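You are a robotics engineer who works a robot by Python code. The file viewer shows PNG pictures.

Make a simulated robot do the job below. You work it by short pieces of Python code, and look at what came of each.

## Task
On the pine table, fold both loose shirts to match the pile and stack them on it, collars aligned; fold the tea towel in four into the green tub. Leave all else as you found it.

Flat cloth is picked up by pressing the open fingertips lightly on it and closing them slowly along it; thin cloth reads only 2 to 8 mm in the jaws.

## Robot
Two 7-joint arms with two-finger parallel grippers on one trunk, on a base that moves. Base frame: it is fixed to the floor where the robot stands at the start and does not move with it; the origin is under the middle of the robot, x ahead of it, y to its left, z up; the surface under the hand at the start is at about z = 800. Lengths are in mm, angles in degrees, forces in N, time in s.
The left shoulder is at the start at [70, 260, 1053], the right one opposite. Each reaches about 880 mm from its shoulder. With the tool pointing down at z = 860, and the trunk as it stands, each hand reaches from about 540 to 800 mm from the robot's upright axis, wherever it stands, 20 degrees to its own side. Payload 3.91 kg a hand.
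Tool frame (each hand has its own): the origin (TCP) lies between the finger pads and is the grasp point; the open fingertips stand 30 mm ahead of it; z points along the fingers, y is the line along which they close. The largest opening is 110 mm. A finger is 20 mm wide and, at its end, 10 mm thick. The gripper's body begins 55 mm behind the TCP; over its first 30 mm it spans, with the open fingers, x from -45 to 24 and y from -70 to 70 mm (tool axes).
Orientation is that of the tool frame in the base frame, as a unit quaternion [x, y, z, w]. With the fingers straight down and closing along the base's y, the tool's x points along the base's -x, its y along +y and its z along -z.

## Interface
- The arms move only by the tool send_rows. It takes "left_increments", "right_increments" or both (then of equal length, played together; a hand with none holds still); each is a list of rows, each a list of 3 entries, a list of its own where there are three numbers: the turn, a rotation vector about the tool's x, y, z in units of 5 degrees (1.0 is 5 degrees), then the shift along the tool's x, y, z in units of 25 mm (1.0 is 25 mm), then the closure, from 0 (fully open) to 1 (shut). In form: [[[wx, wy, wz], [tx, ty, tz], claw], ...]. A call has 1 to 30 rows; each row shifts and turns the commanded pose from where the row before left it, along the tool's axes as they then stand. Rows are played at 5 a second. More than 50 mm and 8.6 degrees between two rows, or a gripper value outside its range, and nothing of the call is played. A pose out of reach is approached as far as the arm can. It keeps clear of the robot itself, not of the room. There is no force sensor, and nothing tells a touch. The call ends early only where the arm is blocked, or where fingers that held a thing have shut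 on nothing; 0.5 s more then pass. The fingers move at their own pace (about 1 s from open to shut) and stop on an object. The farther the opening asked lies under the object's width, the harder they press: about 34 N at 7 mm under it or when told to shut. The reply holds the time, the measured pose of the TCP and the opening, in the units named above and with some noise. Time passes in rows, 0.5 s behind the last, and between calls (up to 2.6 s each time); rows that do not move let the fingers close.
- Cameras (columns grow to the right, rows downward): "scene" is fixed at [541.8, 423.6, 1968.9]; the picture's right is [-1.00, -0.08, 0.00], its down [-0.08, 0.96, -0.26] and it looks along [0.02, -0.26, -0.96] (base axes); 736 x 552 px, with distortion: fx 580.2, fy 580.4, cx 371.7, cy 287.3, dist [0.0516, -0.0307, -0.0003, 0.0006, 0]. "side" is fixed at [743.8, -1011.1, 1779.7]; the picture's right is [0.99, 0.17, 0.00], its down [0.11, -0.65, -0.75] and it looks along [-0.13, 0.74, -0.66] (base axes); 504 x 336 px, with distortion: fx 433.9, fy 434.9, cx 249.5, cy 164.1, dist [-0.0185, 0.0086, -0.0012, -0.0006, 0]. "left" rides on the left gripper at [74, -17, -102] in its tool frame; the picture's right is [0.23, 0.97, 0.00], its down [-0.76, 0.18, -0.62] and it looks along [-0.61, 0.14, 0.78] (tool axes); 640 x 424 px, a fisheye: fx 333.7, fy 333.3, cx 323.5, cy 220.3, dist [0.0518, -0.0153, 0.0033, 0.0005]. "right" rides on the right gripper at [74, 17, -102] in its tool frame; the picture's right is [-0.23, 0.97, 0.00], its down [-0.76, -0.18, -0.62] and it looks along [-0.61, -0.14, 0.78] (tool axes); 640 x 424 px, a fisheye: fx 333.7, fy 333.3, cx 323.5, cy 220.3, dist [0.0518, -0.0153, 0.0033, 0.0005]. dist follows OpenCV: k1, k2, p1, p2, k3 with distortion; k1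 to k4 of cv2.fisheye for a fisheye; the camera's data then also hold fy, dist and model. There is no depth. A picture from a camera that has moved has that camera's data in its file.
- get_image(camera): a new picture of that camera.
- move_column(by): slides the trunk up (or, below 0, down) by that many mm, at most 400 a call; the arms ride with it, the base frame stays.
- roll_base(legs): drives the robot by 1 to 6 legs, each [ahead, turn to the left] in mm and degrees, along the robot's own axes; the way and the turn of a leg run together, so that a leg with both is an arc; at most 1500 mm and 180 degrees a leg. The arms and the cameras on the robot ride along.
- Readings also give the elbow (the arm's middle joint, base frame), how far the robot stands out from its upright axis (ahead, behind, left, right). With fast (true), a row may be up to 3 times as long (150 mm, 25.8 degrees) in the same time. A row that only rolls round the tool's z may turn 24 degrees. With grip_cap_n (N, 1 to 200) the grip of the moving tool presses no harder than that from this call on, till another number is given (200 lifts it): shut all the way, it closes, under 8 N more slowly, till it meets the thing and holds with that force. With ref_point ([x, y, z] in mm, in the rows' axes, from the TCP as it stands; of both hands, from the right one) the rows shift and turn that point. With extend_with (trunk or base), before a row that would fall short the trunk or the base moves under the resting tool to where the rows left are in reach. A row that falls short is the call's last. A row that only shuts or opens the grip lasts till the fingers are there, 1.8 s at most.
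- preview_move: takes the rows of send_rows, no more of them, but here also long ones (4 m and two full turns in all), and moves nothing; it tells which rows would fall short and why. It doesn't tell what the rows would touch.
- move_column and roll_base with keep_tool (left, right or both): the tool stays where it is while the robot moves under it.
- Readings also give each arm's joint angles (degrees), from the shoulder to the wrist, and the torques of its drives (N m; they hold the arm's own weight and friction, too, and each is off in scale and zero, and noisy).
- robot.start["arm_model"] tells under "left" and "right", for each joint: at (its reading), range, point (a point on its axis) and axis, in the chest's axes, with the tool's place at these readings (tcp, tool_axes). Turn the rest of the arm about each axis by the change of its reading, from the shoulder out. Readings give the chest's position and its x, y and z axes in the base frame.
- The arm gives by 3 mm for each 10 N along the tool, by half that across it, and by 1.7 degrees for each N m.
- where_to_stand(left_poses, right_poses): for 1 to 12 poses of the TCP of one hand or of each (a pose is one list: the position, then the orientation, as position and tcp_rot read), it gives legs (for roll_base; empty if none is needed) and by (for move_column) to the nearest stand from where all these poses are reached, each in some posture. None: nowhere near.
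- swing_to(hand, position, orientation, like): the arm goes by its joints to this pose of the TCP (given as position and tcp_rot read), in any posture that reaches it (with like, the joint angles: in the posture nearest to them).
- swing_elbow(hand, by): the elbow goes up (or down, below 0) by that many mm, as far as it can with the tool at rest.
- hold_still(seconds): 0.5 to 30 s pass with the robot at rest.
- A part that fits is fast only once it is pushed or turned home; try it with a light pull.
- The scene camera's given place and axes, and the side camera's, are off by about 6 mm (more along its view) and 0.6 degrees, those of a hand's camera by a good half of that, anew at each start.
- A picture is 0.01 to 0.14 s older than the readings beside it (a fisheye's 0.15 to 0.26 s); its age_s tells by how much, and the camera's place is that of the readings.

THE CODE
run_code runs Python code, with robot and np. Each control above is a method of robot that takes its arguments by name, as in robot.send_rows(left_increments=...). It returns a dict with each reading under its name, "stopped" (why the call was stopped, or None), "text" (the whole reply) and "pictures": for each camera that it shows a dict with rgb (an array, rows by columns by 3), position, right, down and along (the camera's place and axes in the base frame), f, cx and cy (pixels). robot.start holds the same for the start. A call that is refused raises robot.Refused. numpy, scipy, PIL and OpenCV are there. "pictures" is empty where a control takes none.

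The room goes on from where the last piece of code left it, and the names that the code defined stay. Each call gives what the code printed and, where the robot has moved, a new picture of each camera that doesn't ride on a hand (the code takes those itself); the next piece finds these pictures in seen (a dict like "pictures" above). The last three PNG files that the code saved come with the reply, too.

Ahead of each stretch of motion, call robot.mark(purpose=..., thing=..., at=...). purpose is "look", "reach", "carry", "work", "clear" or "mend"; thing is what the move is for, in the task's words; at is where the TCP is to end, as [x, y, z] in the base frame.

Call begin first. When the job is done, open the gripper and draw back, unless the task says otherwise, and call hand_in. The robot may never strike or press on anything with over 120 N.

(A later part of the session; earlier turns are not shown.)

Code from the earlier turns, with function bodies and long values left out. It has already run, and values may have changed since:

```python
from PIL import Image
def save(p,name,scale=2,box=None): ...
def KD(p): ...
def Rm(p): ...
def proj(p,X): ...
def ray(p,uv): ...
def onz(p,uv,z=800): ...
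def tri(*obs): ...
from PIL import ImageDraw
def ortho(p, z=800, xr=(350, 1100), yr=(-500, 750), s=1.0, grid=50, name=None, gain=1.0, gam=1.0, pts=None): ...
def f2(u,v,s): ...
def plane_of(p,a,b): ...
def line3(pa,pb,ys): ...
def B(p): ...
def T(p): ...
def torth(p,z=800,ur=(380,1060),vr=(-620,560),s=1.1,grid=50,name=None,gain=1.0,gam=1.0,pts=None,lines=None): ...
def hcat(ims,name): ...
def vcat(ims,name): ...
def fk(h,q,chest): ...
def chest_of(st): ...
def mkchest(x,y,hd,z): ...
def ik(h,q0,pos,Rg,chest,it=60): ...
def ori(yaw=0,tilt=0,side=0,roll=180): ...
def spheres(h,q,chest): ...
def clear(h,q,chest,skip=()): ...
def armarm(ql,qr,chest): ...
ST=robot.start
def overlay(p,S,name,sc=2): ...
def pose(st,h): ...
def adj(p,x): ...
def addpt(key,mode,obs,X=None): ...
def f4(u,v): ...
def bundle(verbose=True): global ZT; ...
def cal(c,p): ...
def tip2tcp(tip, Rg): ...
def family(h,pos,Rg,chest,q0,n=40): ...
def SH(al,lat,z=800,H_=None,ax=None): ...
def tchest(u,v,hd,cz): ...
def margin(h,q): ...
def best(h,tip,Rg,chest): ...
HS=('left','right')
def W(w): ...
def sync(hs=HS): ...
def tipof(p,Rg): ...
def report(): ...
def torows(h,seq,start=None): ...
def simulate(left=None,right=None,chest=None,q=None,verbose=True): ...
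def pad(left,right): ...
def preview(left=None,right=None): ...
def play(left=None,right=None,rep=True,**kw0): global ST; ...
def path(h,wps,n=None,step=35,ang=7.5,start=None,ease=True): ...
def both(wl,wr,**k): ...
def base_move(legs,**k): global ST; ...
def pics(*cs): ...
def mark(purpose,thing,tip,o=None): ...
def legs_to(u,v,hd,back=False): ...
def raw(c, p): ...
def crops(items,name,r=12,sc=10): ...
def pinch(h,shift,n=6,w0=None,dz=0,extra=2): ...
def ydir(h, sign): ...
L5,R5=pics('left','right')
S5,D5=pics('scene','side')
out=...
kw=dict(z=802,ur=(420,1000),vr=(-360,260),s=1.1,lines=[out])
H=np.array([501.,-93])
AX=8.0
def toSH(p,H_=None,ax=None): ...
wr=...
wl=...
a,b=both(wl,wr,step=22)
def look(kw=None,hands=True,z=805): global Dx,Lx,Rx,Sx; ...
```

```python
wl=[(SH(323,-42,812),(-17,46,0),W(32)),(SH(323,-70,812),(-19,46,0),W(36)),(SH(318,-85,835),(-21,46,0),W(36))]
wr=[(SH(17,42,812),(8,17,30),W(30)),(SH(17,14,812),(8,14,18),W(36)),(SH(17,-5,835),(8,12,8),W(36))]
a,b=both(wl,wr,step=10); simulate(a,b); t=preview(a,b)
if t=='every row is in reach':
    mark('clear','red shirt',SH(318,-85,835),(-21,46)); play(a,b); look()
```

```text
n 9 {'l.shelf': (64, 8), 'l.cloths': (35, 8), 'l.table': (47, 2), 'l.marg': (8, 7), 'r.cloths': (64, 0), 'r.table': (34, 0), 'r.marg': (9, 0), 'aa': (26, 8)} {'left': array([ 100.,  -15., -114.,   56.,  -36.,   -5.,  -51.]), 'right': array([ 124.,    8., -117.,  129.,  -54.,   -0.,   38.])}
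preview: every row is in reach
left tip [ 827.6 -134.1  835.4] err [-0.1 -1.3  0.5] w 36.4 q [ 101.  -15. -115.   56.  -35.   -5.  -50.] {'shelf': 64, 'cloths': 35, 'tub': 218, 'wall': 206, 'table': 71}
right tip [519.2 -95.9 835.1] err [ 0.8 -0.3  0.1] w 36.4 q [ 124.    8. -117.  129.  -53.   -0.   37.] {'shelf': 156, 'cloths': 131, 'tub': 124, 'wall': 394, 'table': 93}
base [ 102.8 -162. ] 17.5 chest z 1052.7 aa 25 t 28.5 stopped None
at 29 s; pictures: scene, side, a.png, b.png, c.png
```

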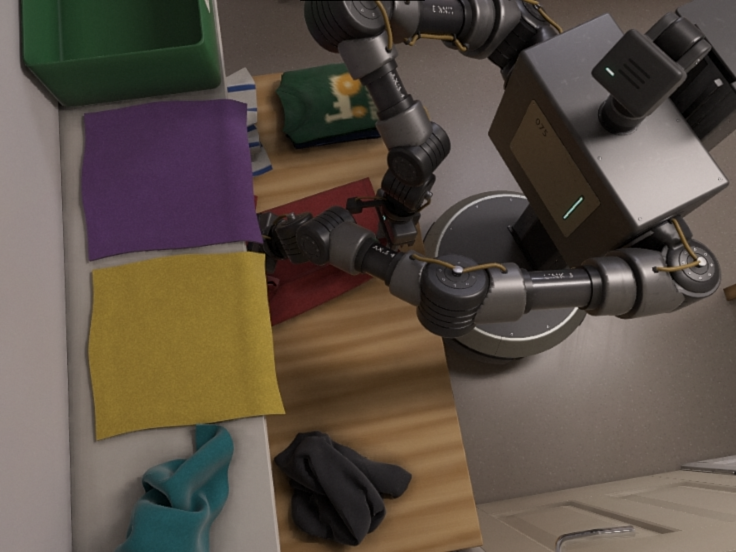

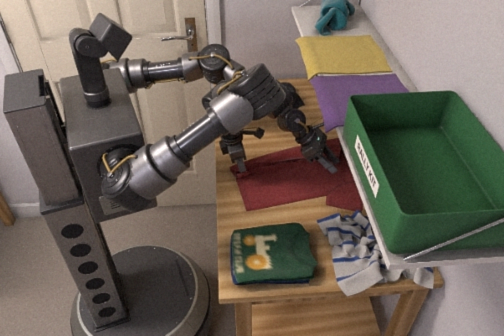

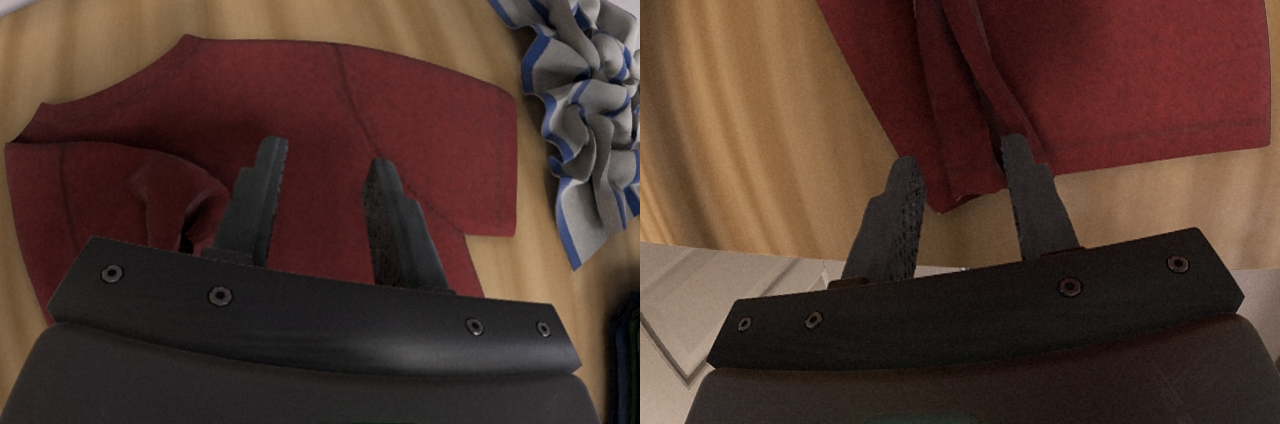

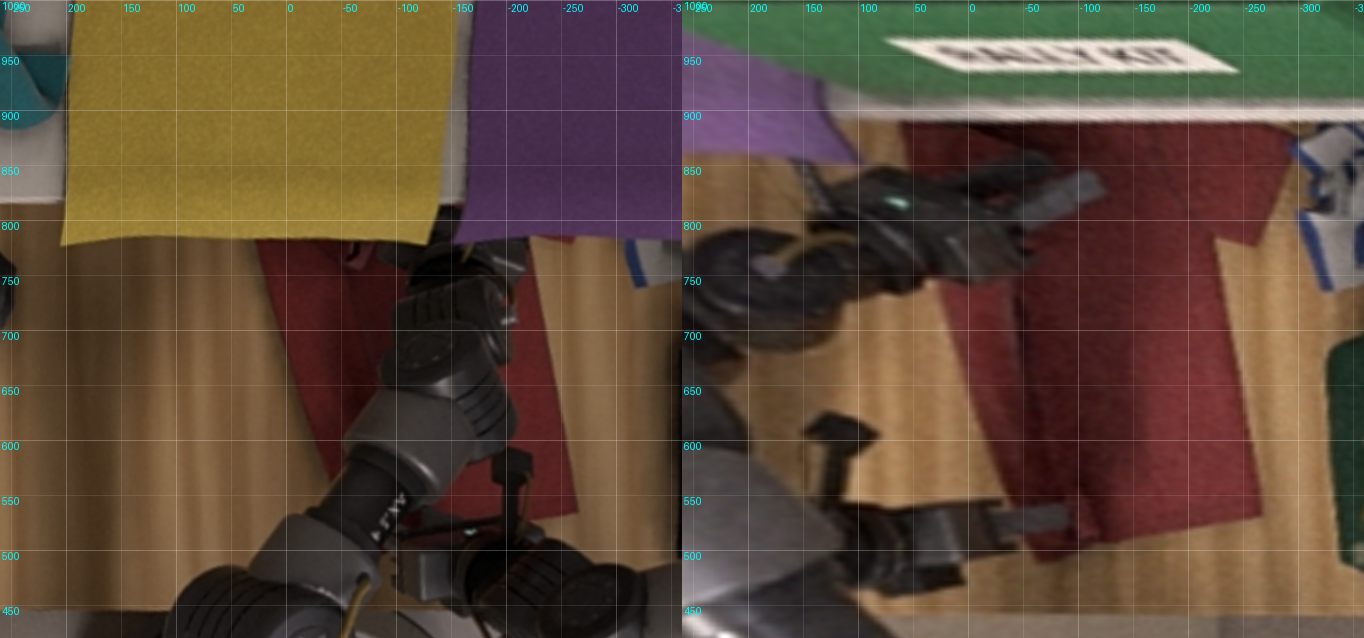

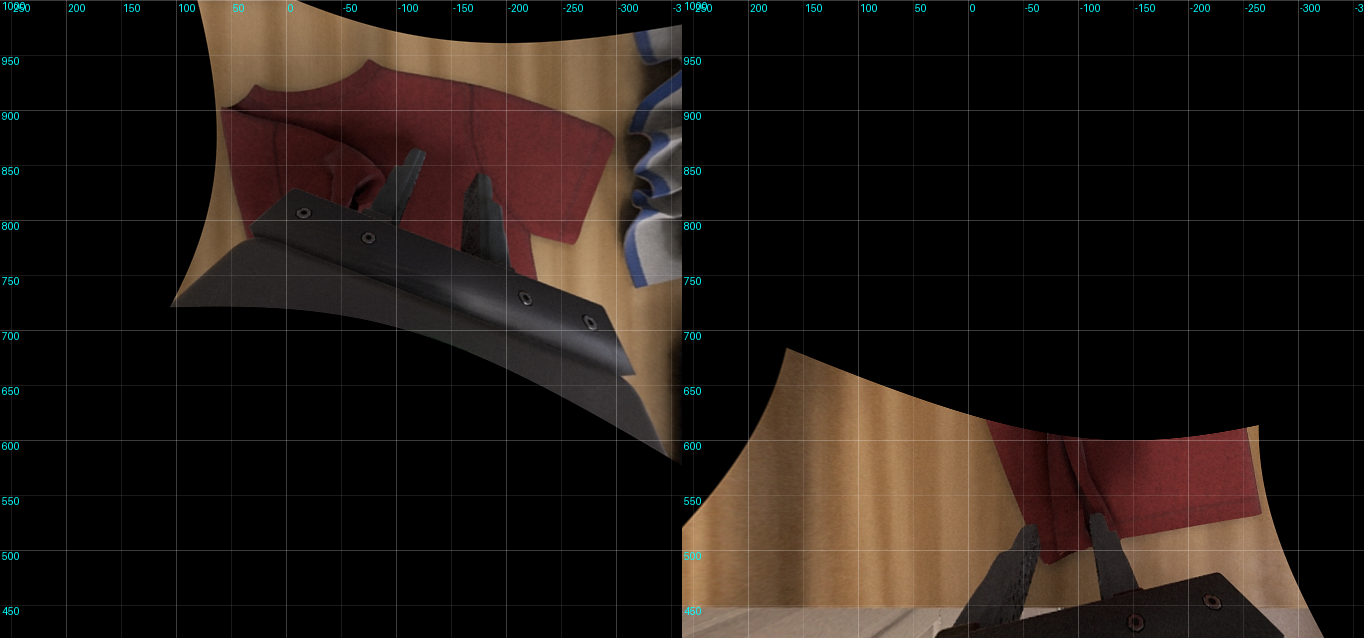

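```python
save(Rx,'a.png',4,(150,0,480,240)); save(Lx,'b.png',4,(0,20,330,330))
```

```text
at 29 s; pictures: a.png, b.png
```

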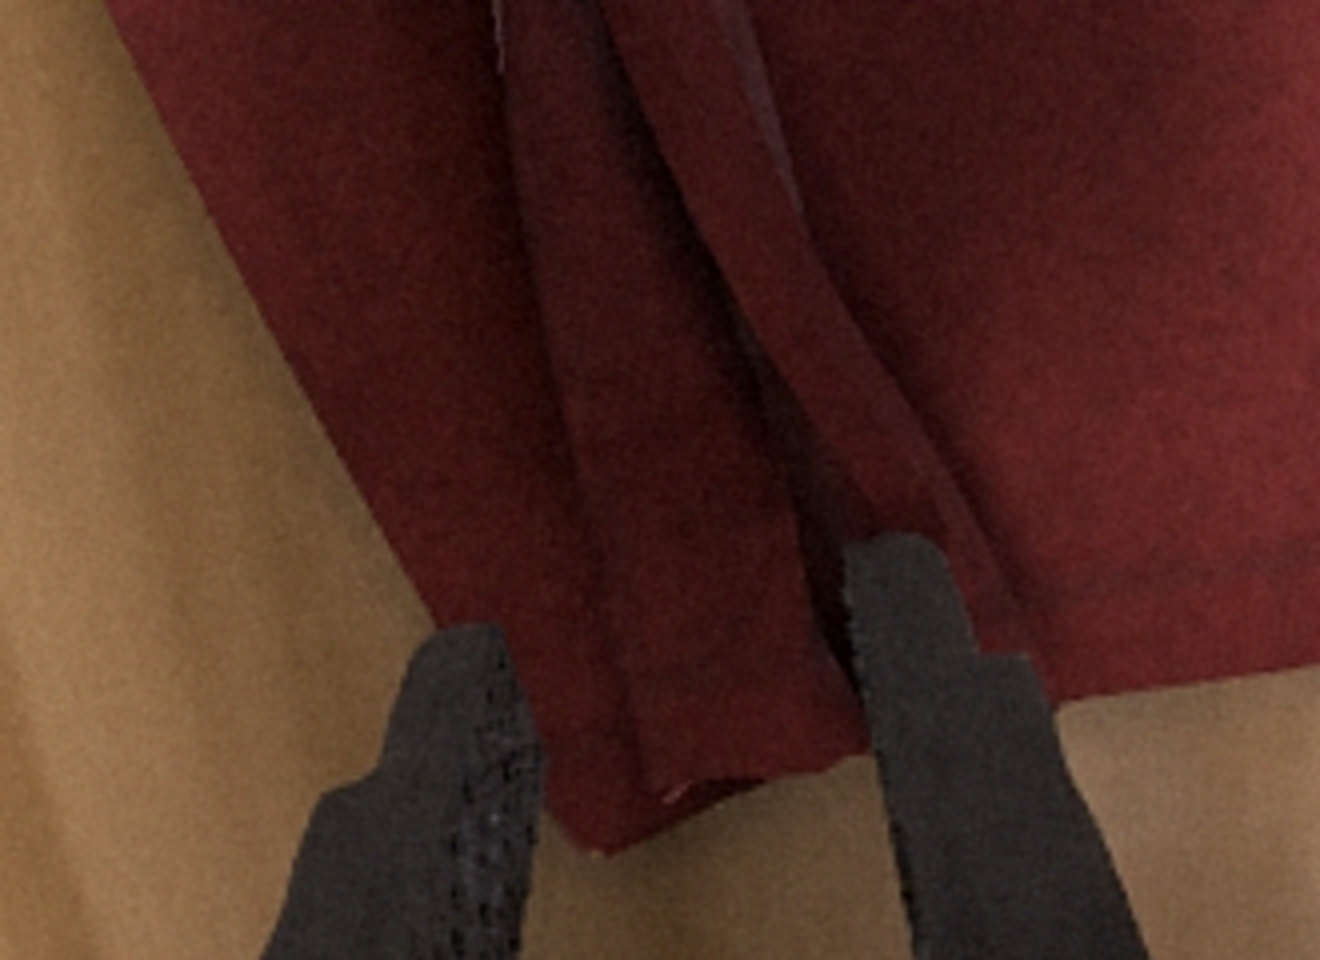

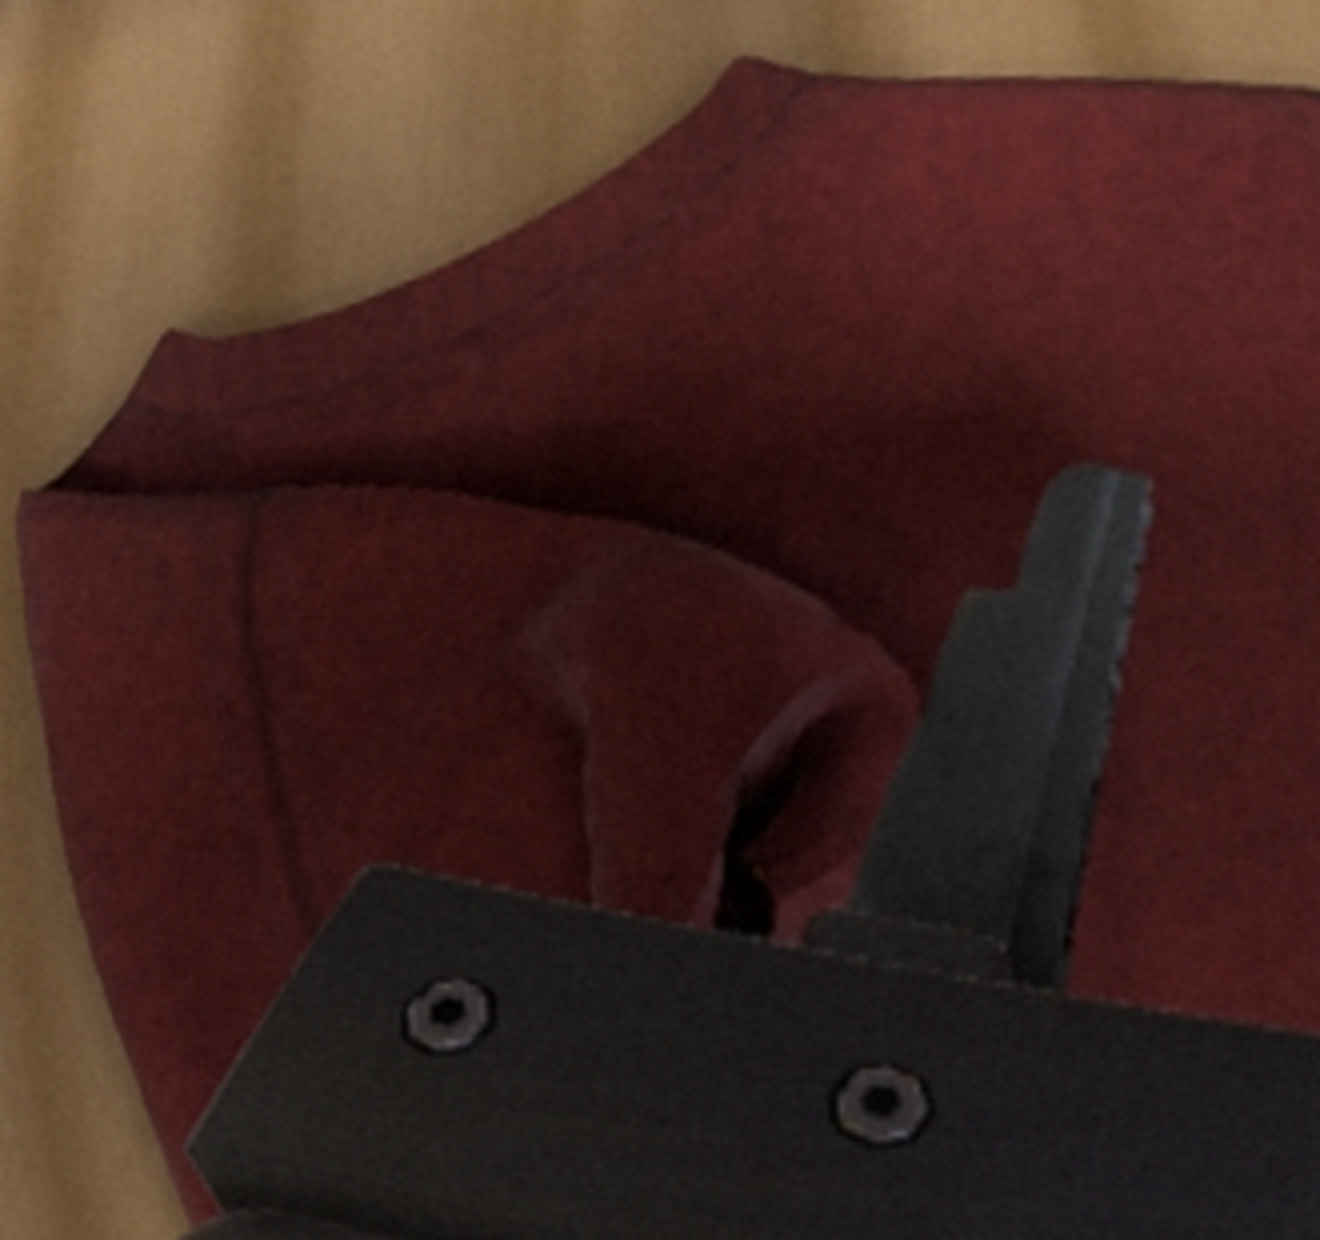

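```python
wl=[((760,-70,880),(-20,46,0),None),((680,-5,900),(-18,46,0),None)]
wr=[((525,-170,870),(12,20,0),None)]
a,b=both(wl,wr,step=30); simulate(a,b); t=preview(a,b)
if t=='every row is in reach':
    mark('mend','red shirt',(680,-5,900),(-18,46)); play(a,b); look()
    save(Lx,'a.png',2.2); La,Ra=Lx,Rx
```

```text
n 9 {'l.shelf': (42, 3), 'l.cloths': (29, 4), 'l.marg': (11, 0), 'r.marg': (3, 8), 'aa': (37, 0)} {'left': array([ 114.,   13., -110.,  108.,  -45.,  -22.,  -33.]), 'right': array([ 133.,   10., -118.,  141.,  -59.,   -1.,   40.])}
preview: every row is in reach
left tip [679.7  -5.5 900.6] err [-0.2 -0.5  0.6] w 36.4 q [ 114.   13. -110.  108.  -45.  -22.  -33.] {'shelf': 92, 'cloths': 63, 'tub': 338, 'wall': 354, 'table': 136}
right tip [ 524.8 -170.3  870.3] err [-0.1 -0.4  0.3] w 36.4 q [ 134.   10. -118.  141.  -59.   -1.   40.] {'shelf': 182, 'cloths': 153, 'tub': 164, 'wall': 425, 'table': 132}
base [ 102.8 -162. ] 17.5 chest z 1053.0 aa 83 t 30.7 stopped None
at 31 s; pictures: scene, side, b.png, c.png, a.png
```

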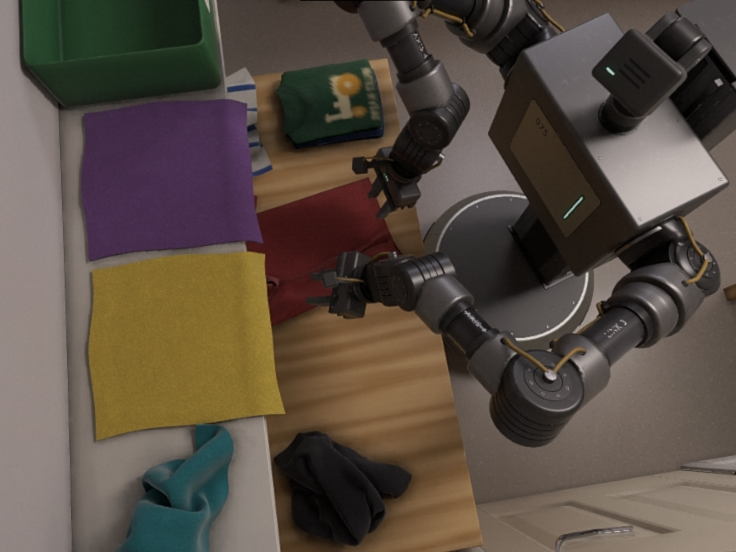

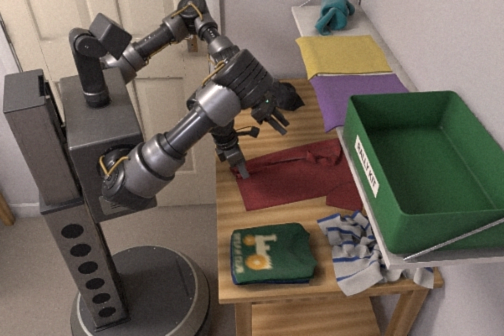

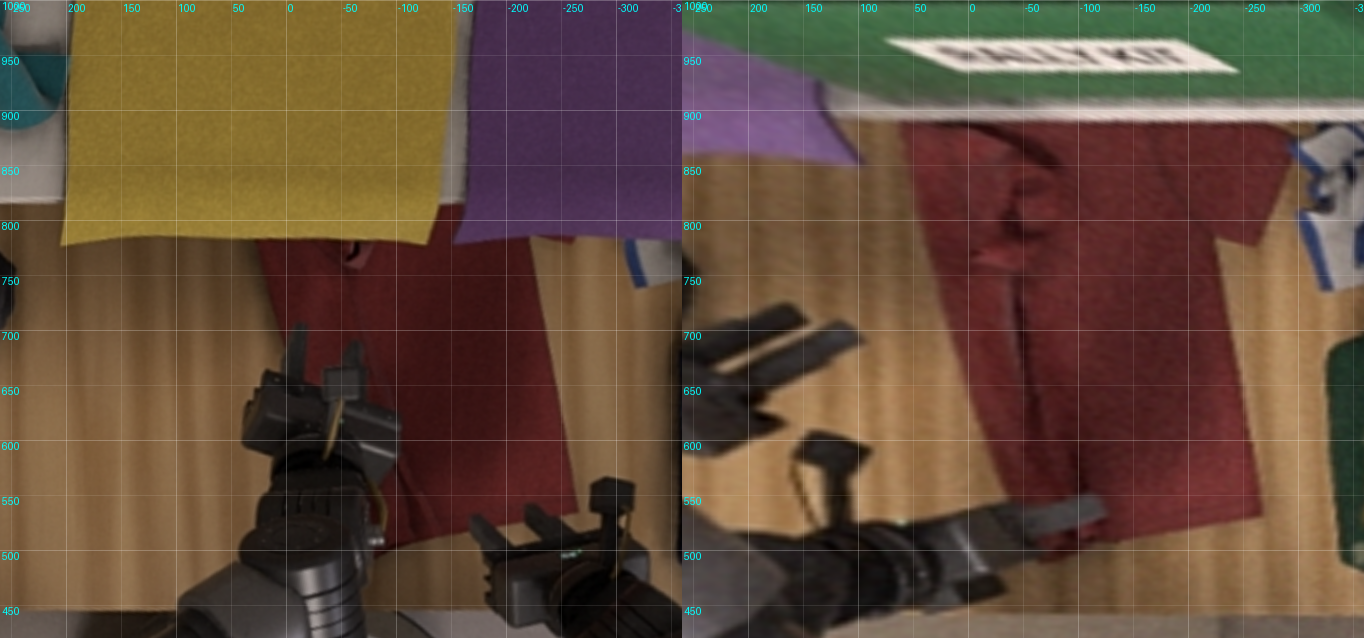

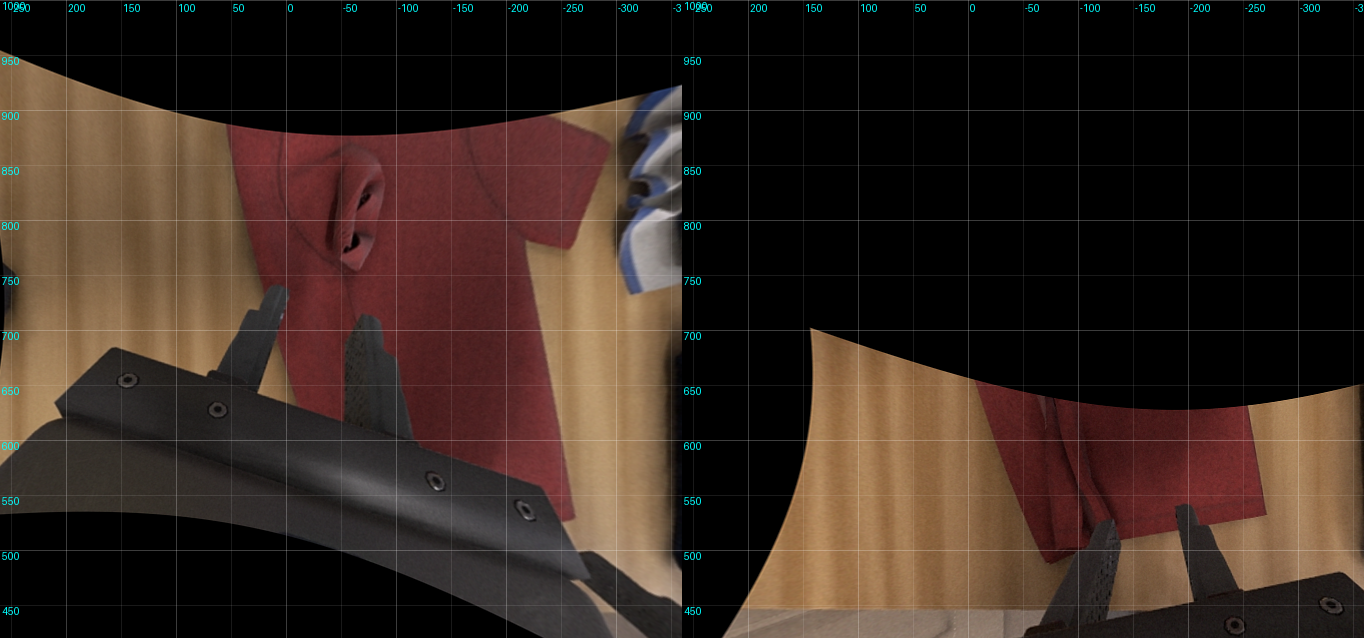

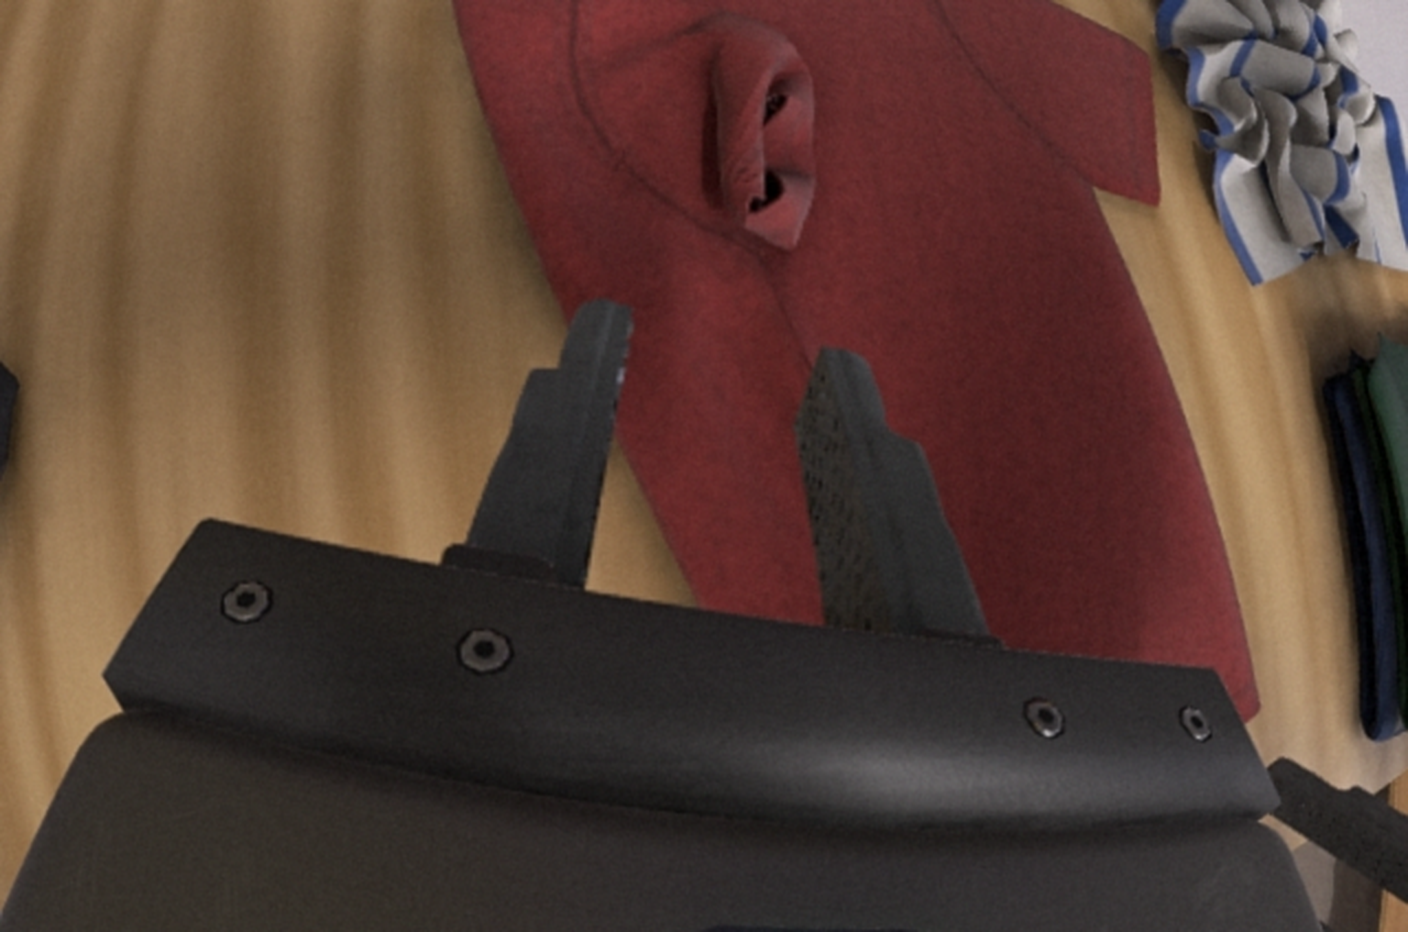

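```python
wl=[((590,-20,885),(-18,30,0),W(20)),((522,-62,850),(-18,18,0),W(14))]
wr=[((540,-235,860),(12,20,0),W(24))]
a,b=both(wl,wr,step=30); simulate(a,b); t=preview(a,b)
```

```text
n 7 {'l.marg': (23, 6), 'r.marg': (2, 0), 'r.ok': (-15, 6), 'aa': (25, 6)} {'left': array([ 119.,    0., -107.,  118.,  -60.,    1.,   -7.]), 'right': array([ 145.,    9., -145.,  142.,  -35.,   -4.,   26.])}
preview: right hand would fall short: row 5, 6, 7 (row 5: joint 3, 4 at its end (1 is at the shoulder); short by 7.0 mm and 0.0 degrees; the last pose is in reach with the trunk moved by -100.0 mm; with extend_with the robot looks for a place from which the rows are in reach)
at 31 s; pictures: scene, side
```

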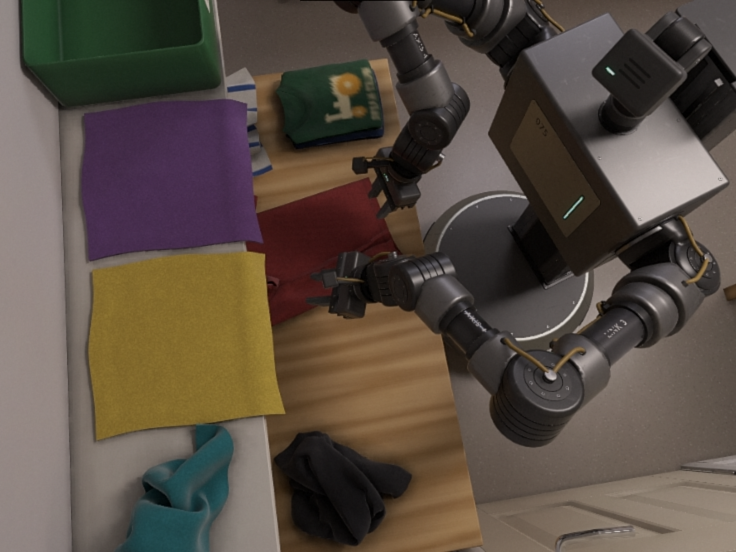

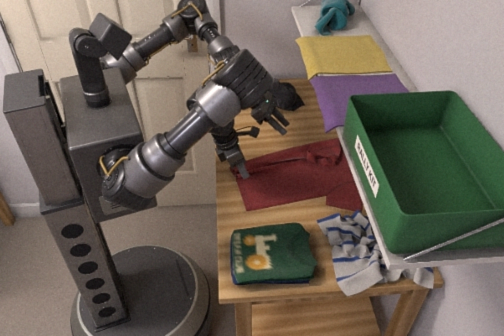

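```python
def sim_base(u,v,hd,n=8):
    x,y,h0=ST['robot x, y, heading']; p0=T([x,y,0]); w={}
    for t in np.linspace(0,1,n):
        ch=tchest(p0[0]+(u-p0[0])*t,p0[1]+(v-p0[1])*t,(h0-14)*(1-t)+hd*t,ST['chest position'][2])
        for h in HS:
            for k,c in clear(h,ST[h+'_joint angles'],ch).items(): w[h[0]+k]=min(w.get(h[0]+k,1e9),c)
    print('base sweep',{k:c for k,c in w.items() if c<80})
sim_base(102.8,-162,1)
mark('mend','red shirt',(520,-65,850),(-15,18))
base_move([[0,-16.5]])
wl=[((600,-110,885),(-18,32,0),W(20)),((522,-66,850),(-15,15,0),W(14))]
wr=[((600,-290,890),(15,30,0),W(30)),((690,-270,885),(20,45,0),W(24))]
a,b=both(wl,wr,step=30); simulate(a,b); t=preview(a,b)
if t=='every row is in reach':
    play(a,b); look(); save(Lx,'a.png',2.2)
```

```text
base sweep {'lshelf': 62, 'lcloths': 35}
left tip [ 701.9 -172.2  899.7] err [0. 0. 0.] w 36.4 q [ 114.   14. -110.  108.  -45.  -21.  -33.] {'shelf': 64, 'cloths': 36, 'tub': 189, 'wall': 329, 'table': 135}
right tip [ 507.1 -288.3  869.4] err [0. 0. 0.] w 36.4 q [ 134.   10. -119.  141.  -58.   -1.   40.] {'shelf': 203, 'cloths': 174, 'tub': 217, 'wall': 467, 'table': 131}
base [ 101.4 -167.2] 1.3 chest z 1052.8 aa 84 t 32.4 stopped None
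n 9 {'l.cloths': (45, 0), 'l.marg': (13, 8), 'r.cloths': (59, 8), 'r.marg': (4, 0), 'aa': (40, 3)} {'left': array([ 121.,   13., -110.,  131.,  -64.,    1.,   10.]), 'right': array([ 121.,   24., -122.,  122.,  -49.,  -29.,  -16.])}
preview: every row is in reach
left tip [521.8 -64.9 849.8] err [-0.2  1.2 -0.2] w 13.3 q [ 122.   13. -110.  131.  -63.    1.   10.] {'shelf': 182, 'cloths': 154, 'tub': 320, 'wall': 434, 'table': 114}
right tip [ 689.9 -269.5  885.6] err [-0.1  0.6  0.6] w 23.4 q [ 121.   24. -121.  122.  -49.  -28.  -16.] {'shelf': 84, 'cloths': 57, 'tub': 105, 'wall': 343, 'table': 123}
base [ 101.4 -167.2] 1.3 chest z 1052.5 aa 120 t 34.9 stopped None
at 35 s; pictures: scene, side, b.png, c.png, a.png
```

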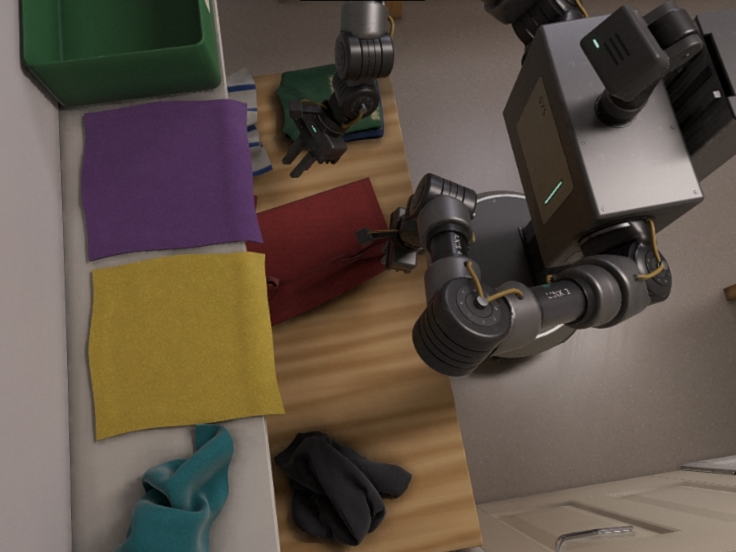

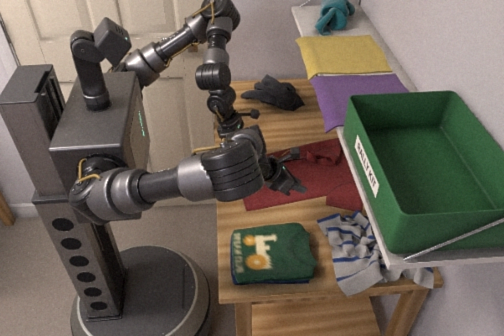

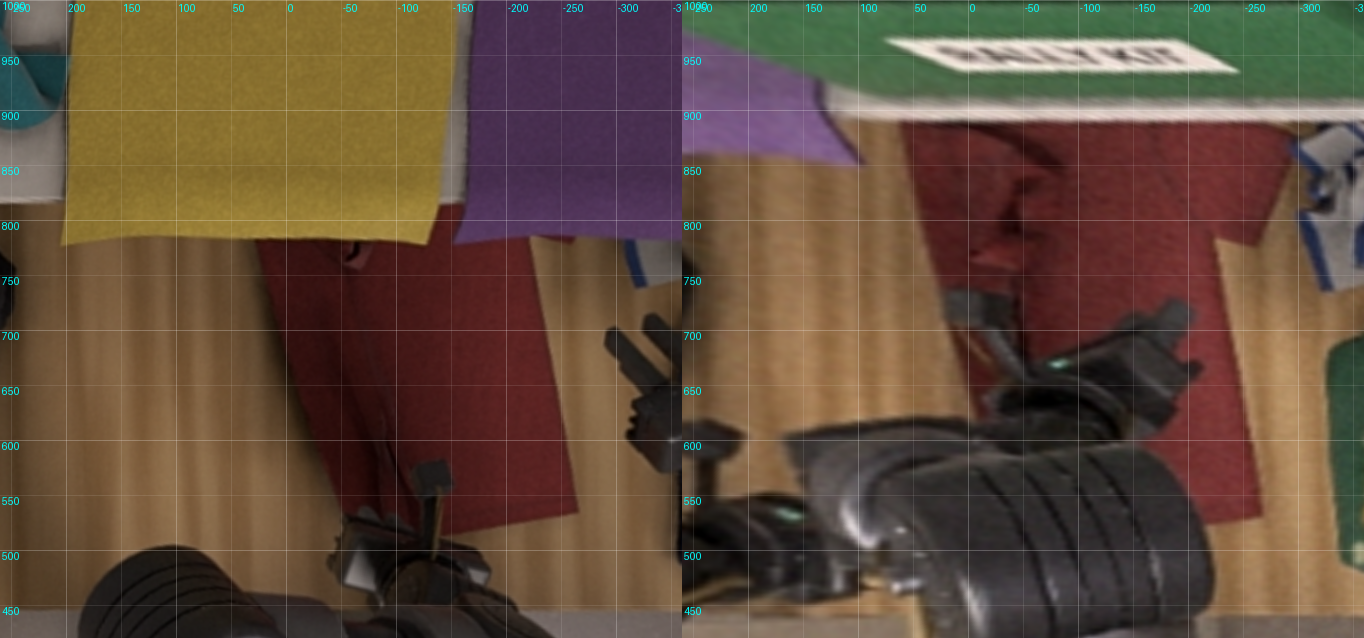

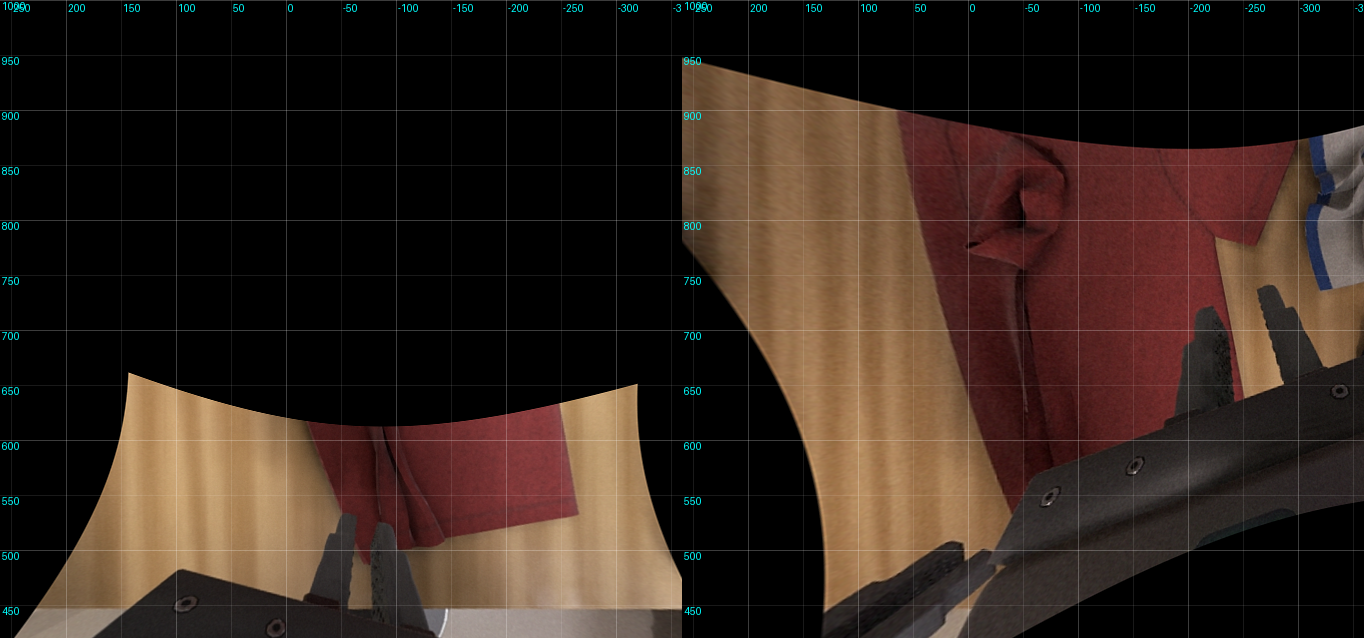

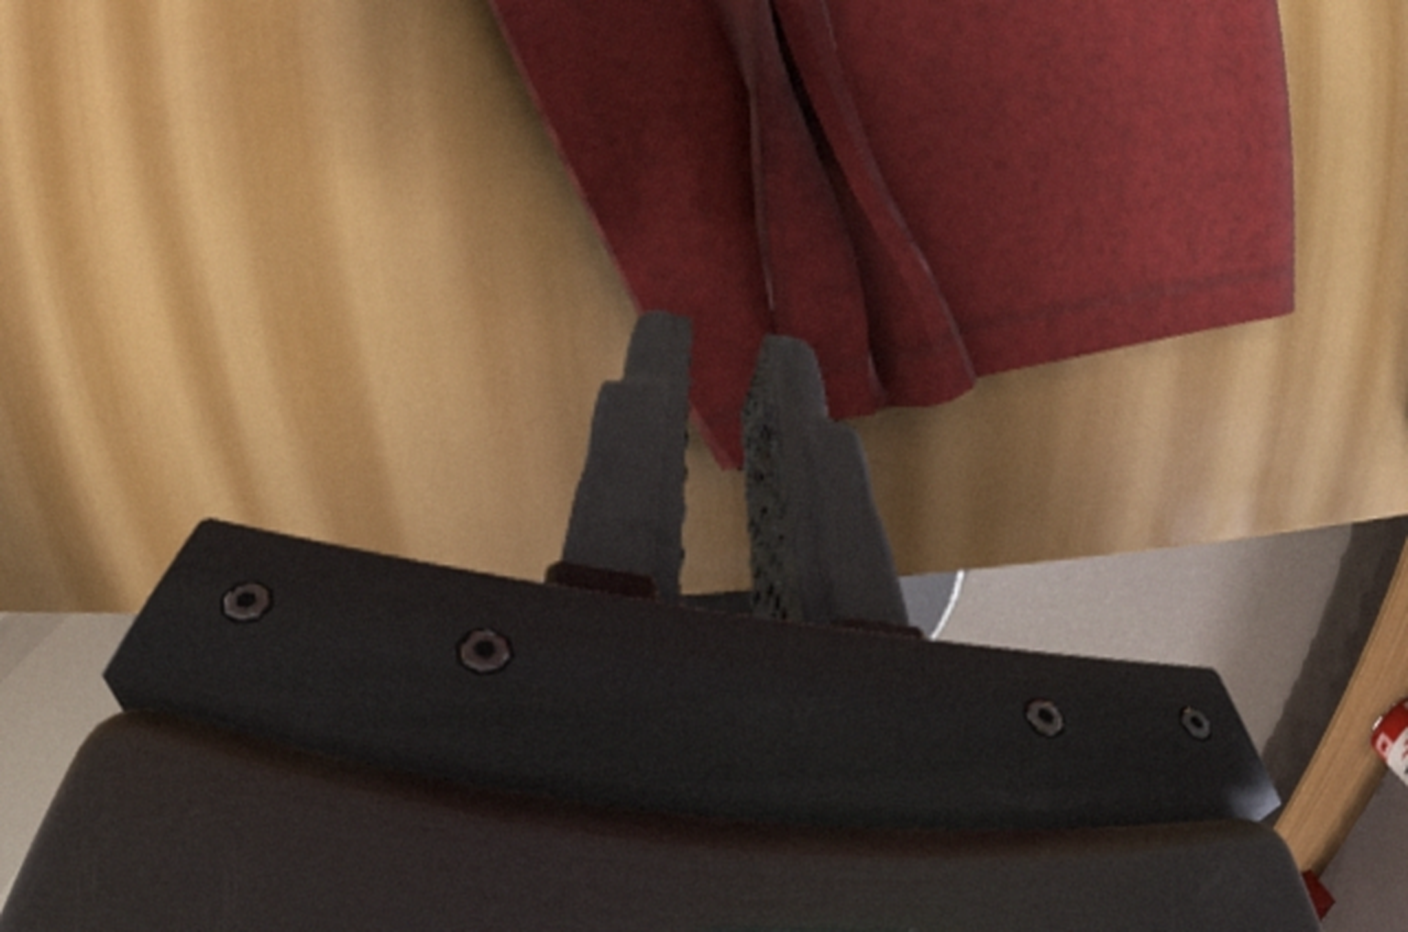

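```python
o=(0,6,0)
a=path('left',[((509,-71,820),(-5,8,0),None),((508,-71,802.5),o,None)],step=15)
a+=path('left',[((501,-16,802.5),o,None)],step=10,start=a[-1])
simulate(a); mark('mend','red shirt',(501,-16,802),o); play(a); look(); save(Lx,'a.png',2.2)
```

```text
n 11 {'l.marg': (12, 10)} {'left': array([ 116.,   18., -115.,  132.,  -63.,    3.,   19.]), 'right': array([ 121.,   24., -121.,  122.,  -49.,  -28.,  -16.])}
left tip [501.4 -16.8 804.6] err [ 0.3 -0.5  2.1] w 13.5 q [ 116.   18. -115.  132.  -64.    3.   19.] {'shelf': 192, 'cloths': 163, 'tub': 358, 'wall': 434, 'table': 72}
right tip [ 689.5 -269.7  885.8] err [-0.4  0.3  0.8] w 23.4 q [ 121.   24. -121.  122.  -49.  -28.  -16.] {'shelf': 85, 'cloths': 58, 'tub': 106, 'wall': 344, 'table': 123}
base [ 101.4 -167.2] 1.3 chest z 1052.0 aa 153 t 37.5 stopped None
at 38 s; pictures: scene, side, b.png, c.png, a.png
```

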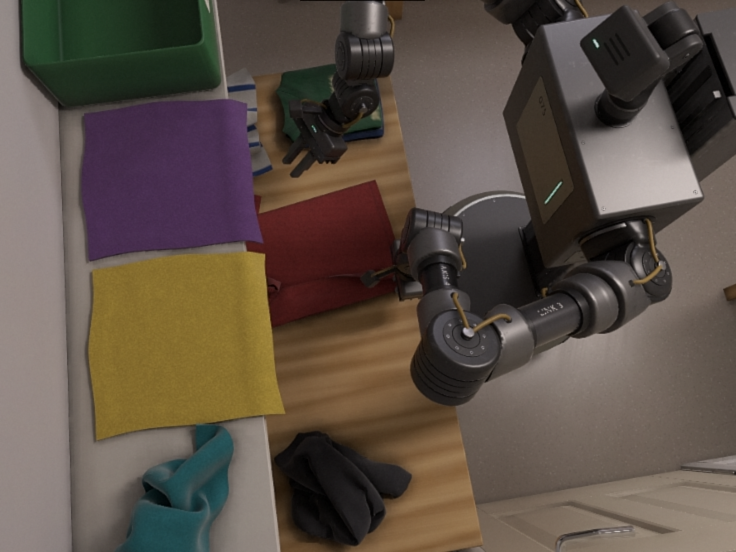

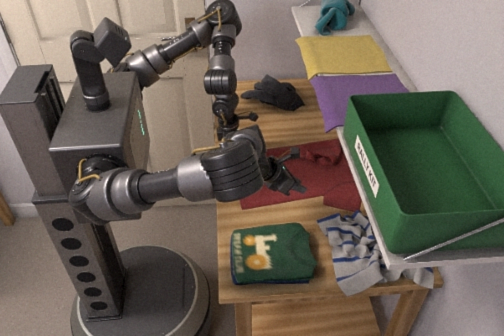

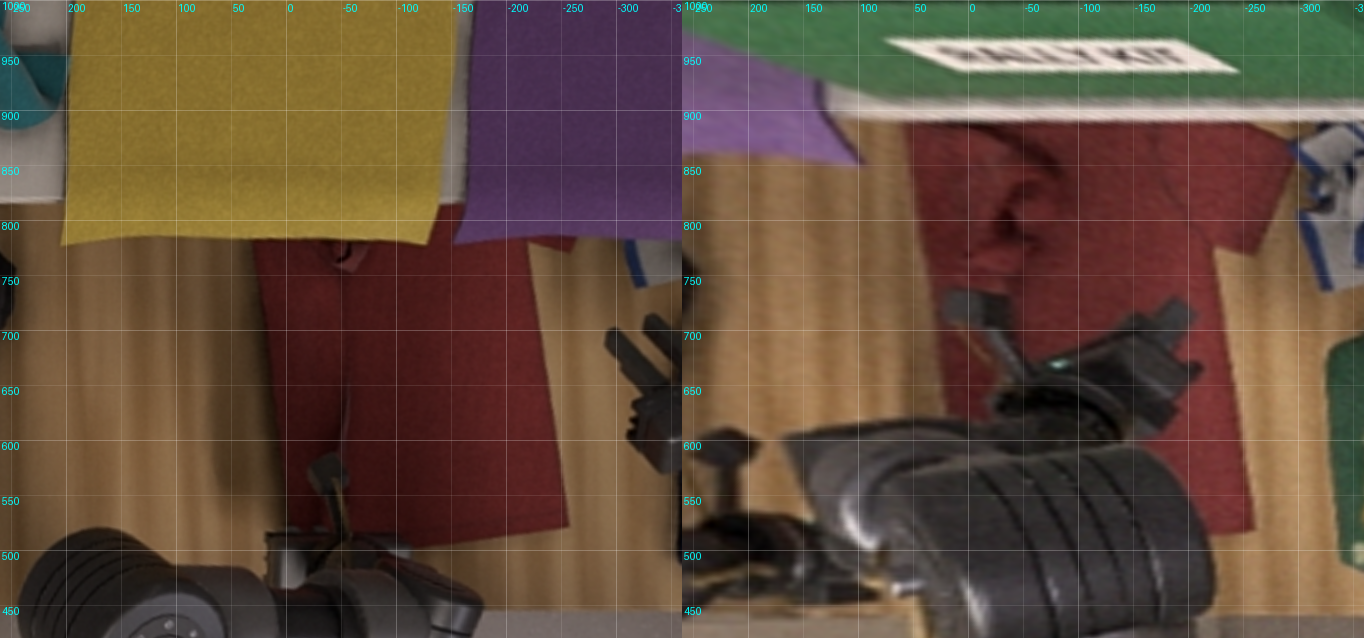

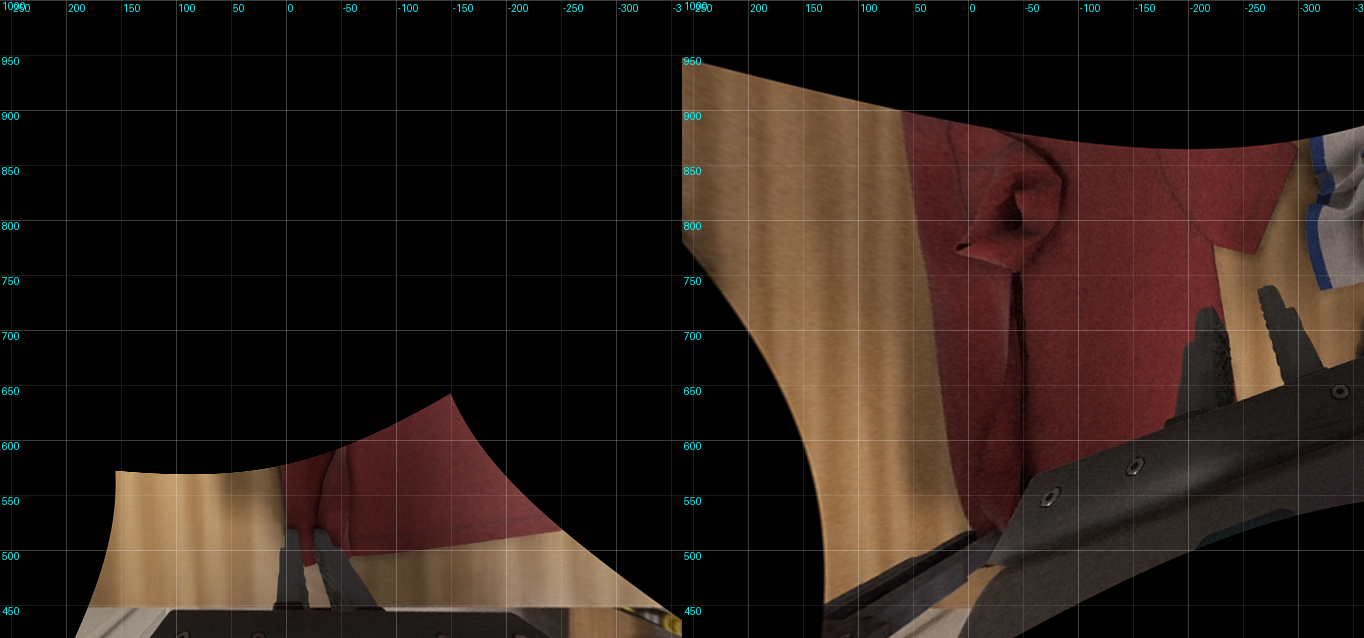

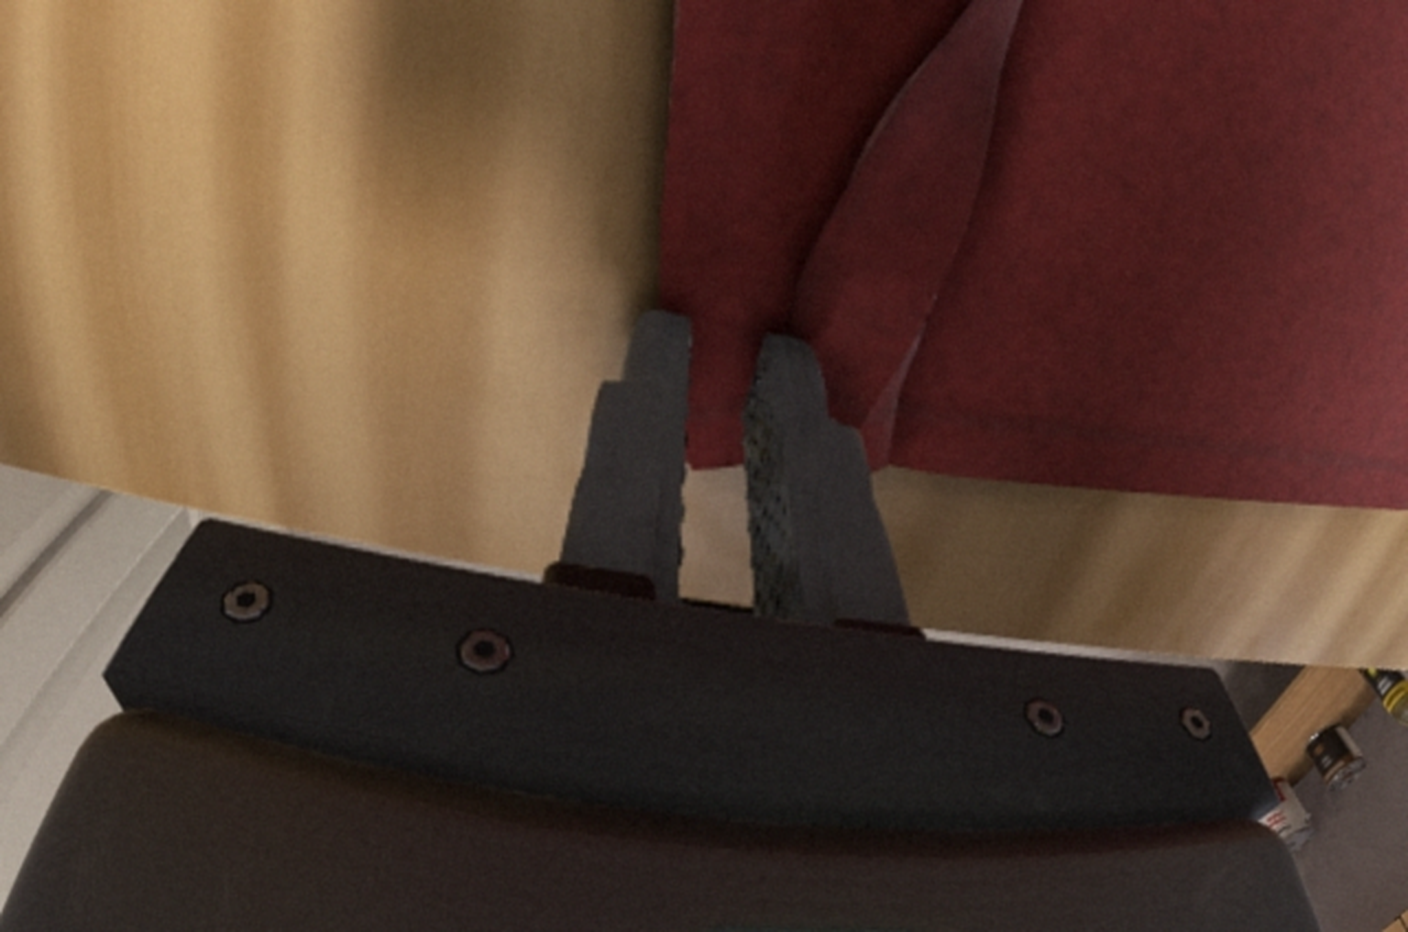

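```python
def gridimg(p,box,sc,name=None,step=20,gain=1,gam=1):
    im=(np.clip(p['rgb']/255.*gain,0,1)**gam*255).astype(np.uint8)
    I=Image.fromarray(im).crop(box); I=I.resize((int(I.width*sc),int(I.height*sc)),Image.BICUBIC); d=ImageDraw.Draw(I,'RGBA')
    for x in range((box[0]//step+1)*step,box[2],step):
        X=(x-box[0]+.5)*sc; d.line([(X,0),(X,I.height)],fill=(255,255,255,28)); d.text((X+1,1),str(x),fill=(0,255,255,255))
    for y in range((box[1]//step+1)*step,box[3],step):
        Y=(y-box[1]+.5)*sc; d.line([(0,Y),(I.width,Y)],fill=(255,255,255,28)); d.text((1,Y+1),str(y),fill=(0,255,255,255))
    if name: I.save(name)
    return I
hcat([gridimg(Rx,(40,20,220,200),4,gain=1.5),gridimg(La,(280,0,400,140),5,gain=1.3)],'a.png')
hcat([gridimg(Sx,(250,260,310,320),10,step=10,gain=1.8),gridimg(Dx,(275,130,345,190),10,step=10,gain=1.4)],'b.png')
```

```text
at 38 s; pictures: a.png, b.png
```

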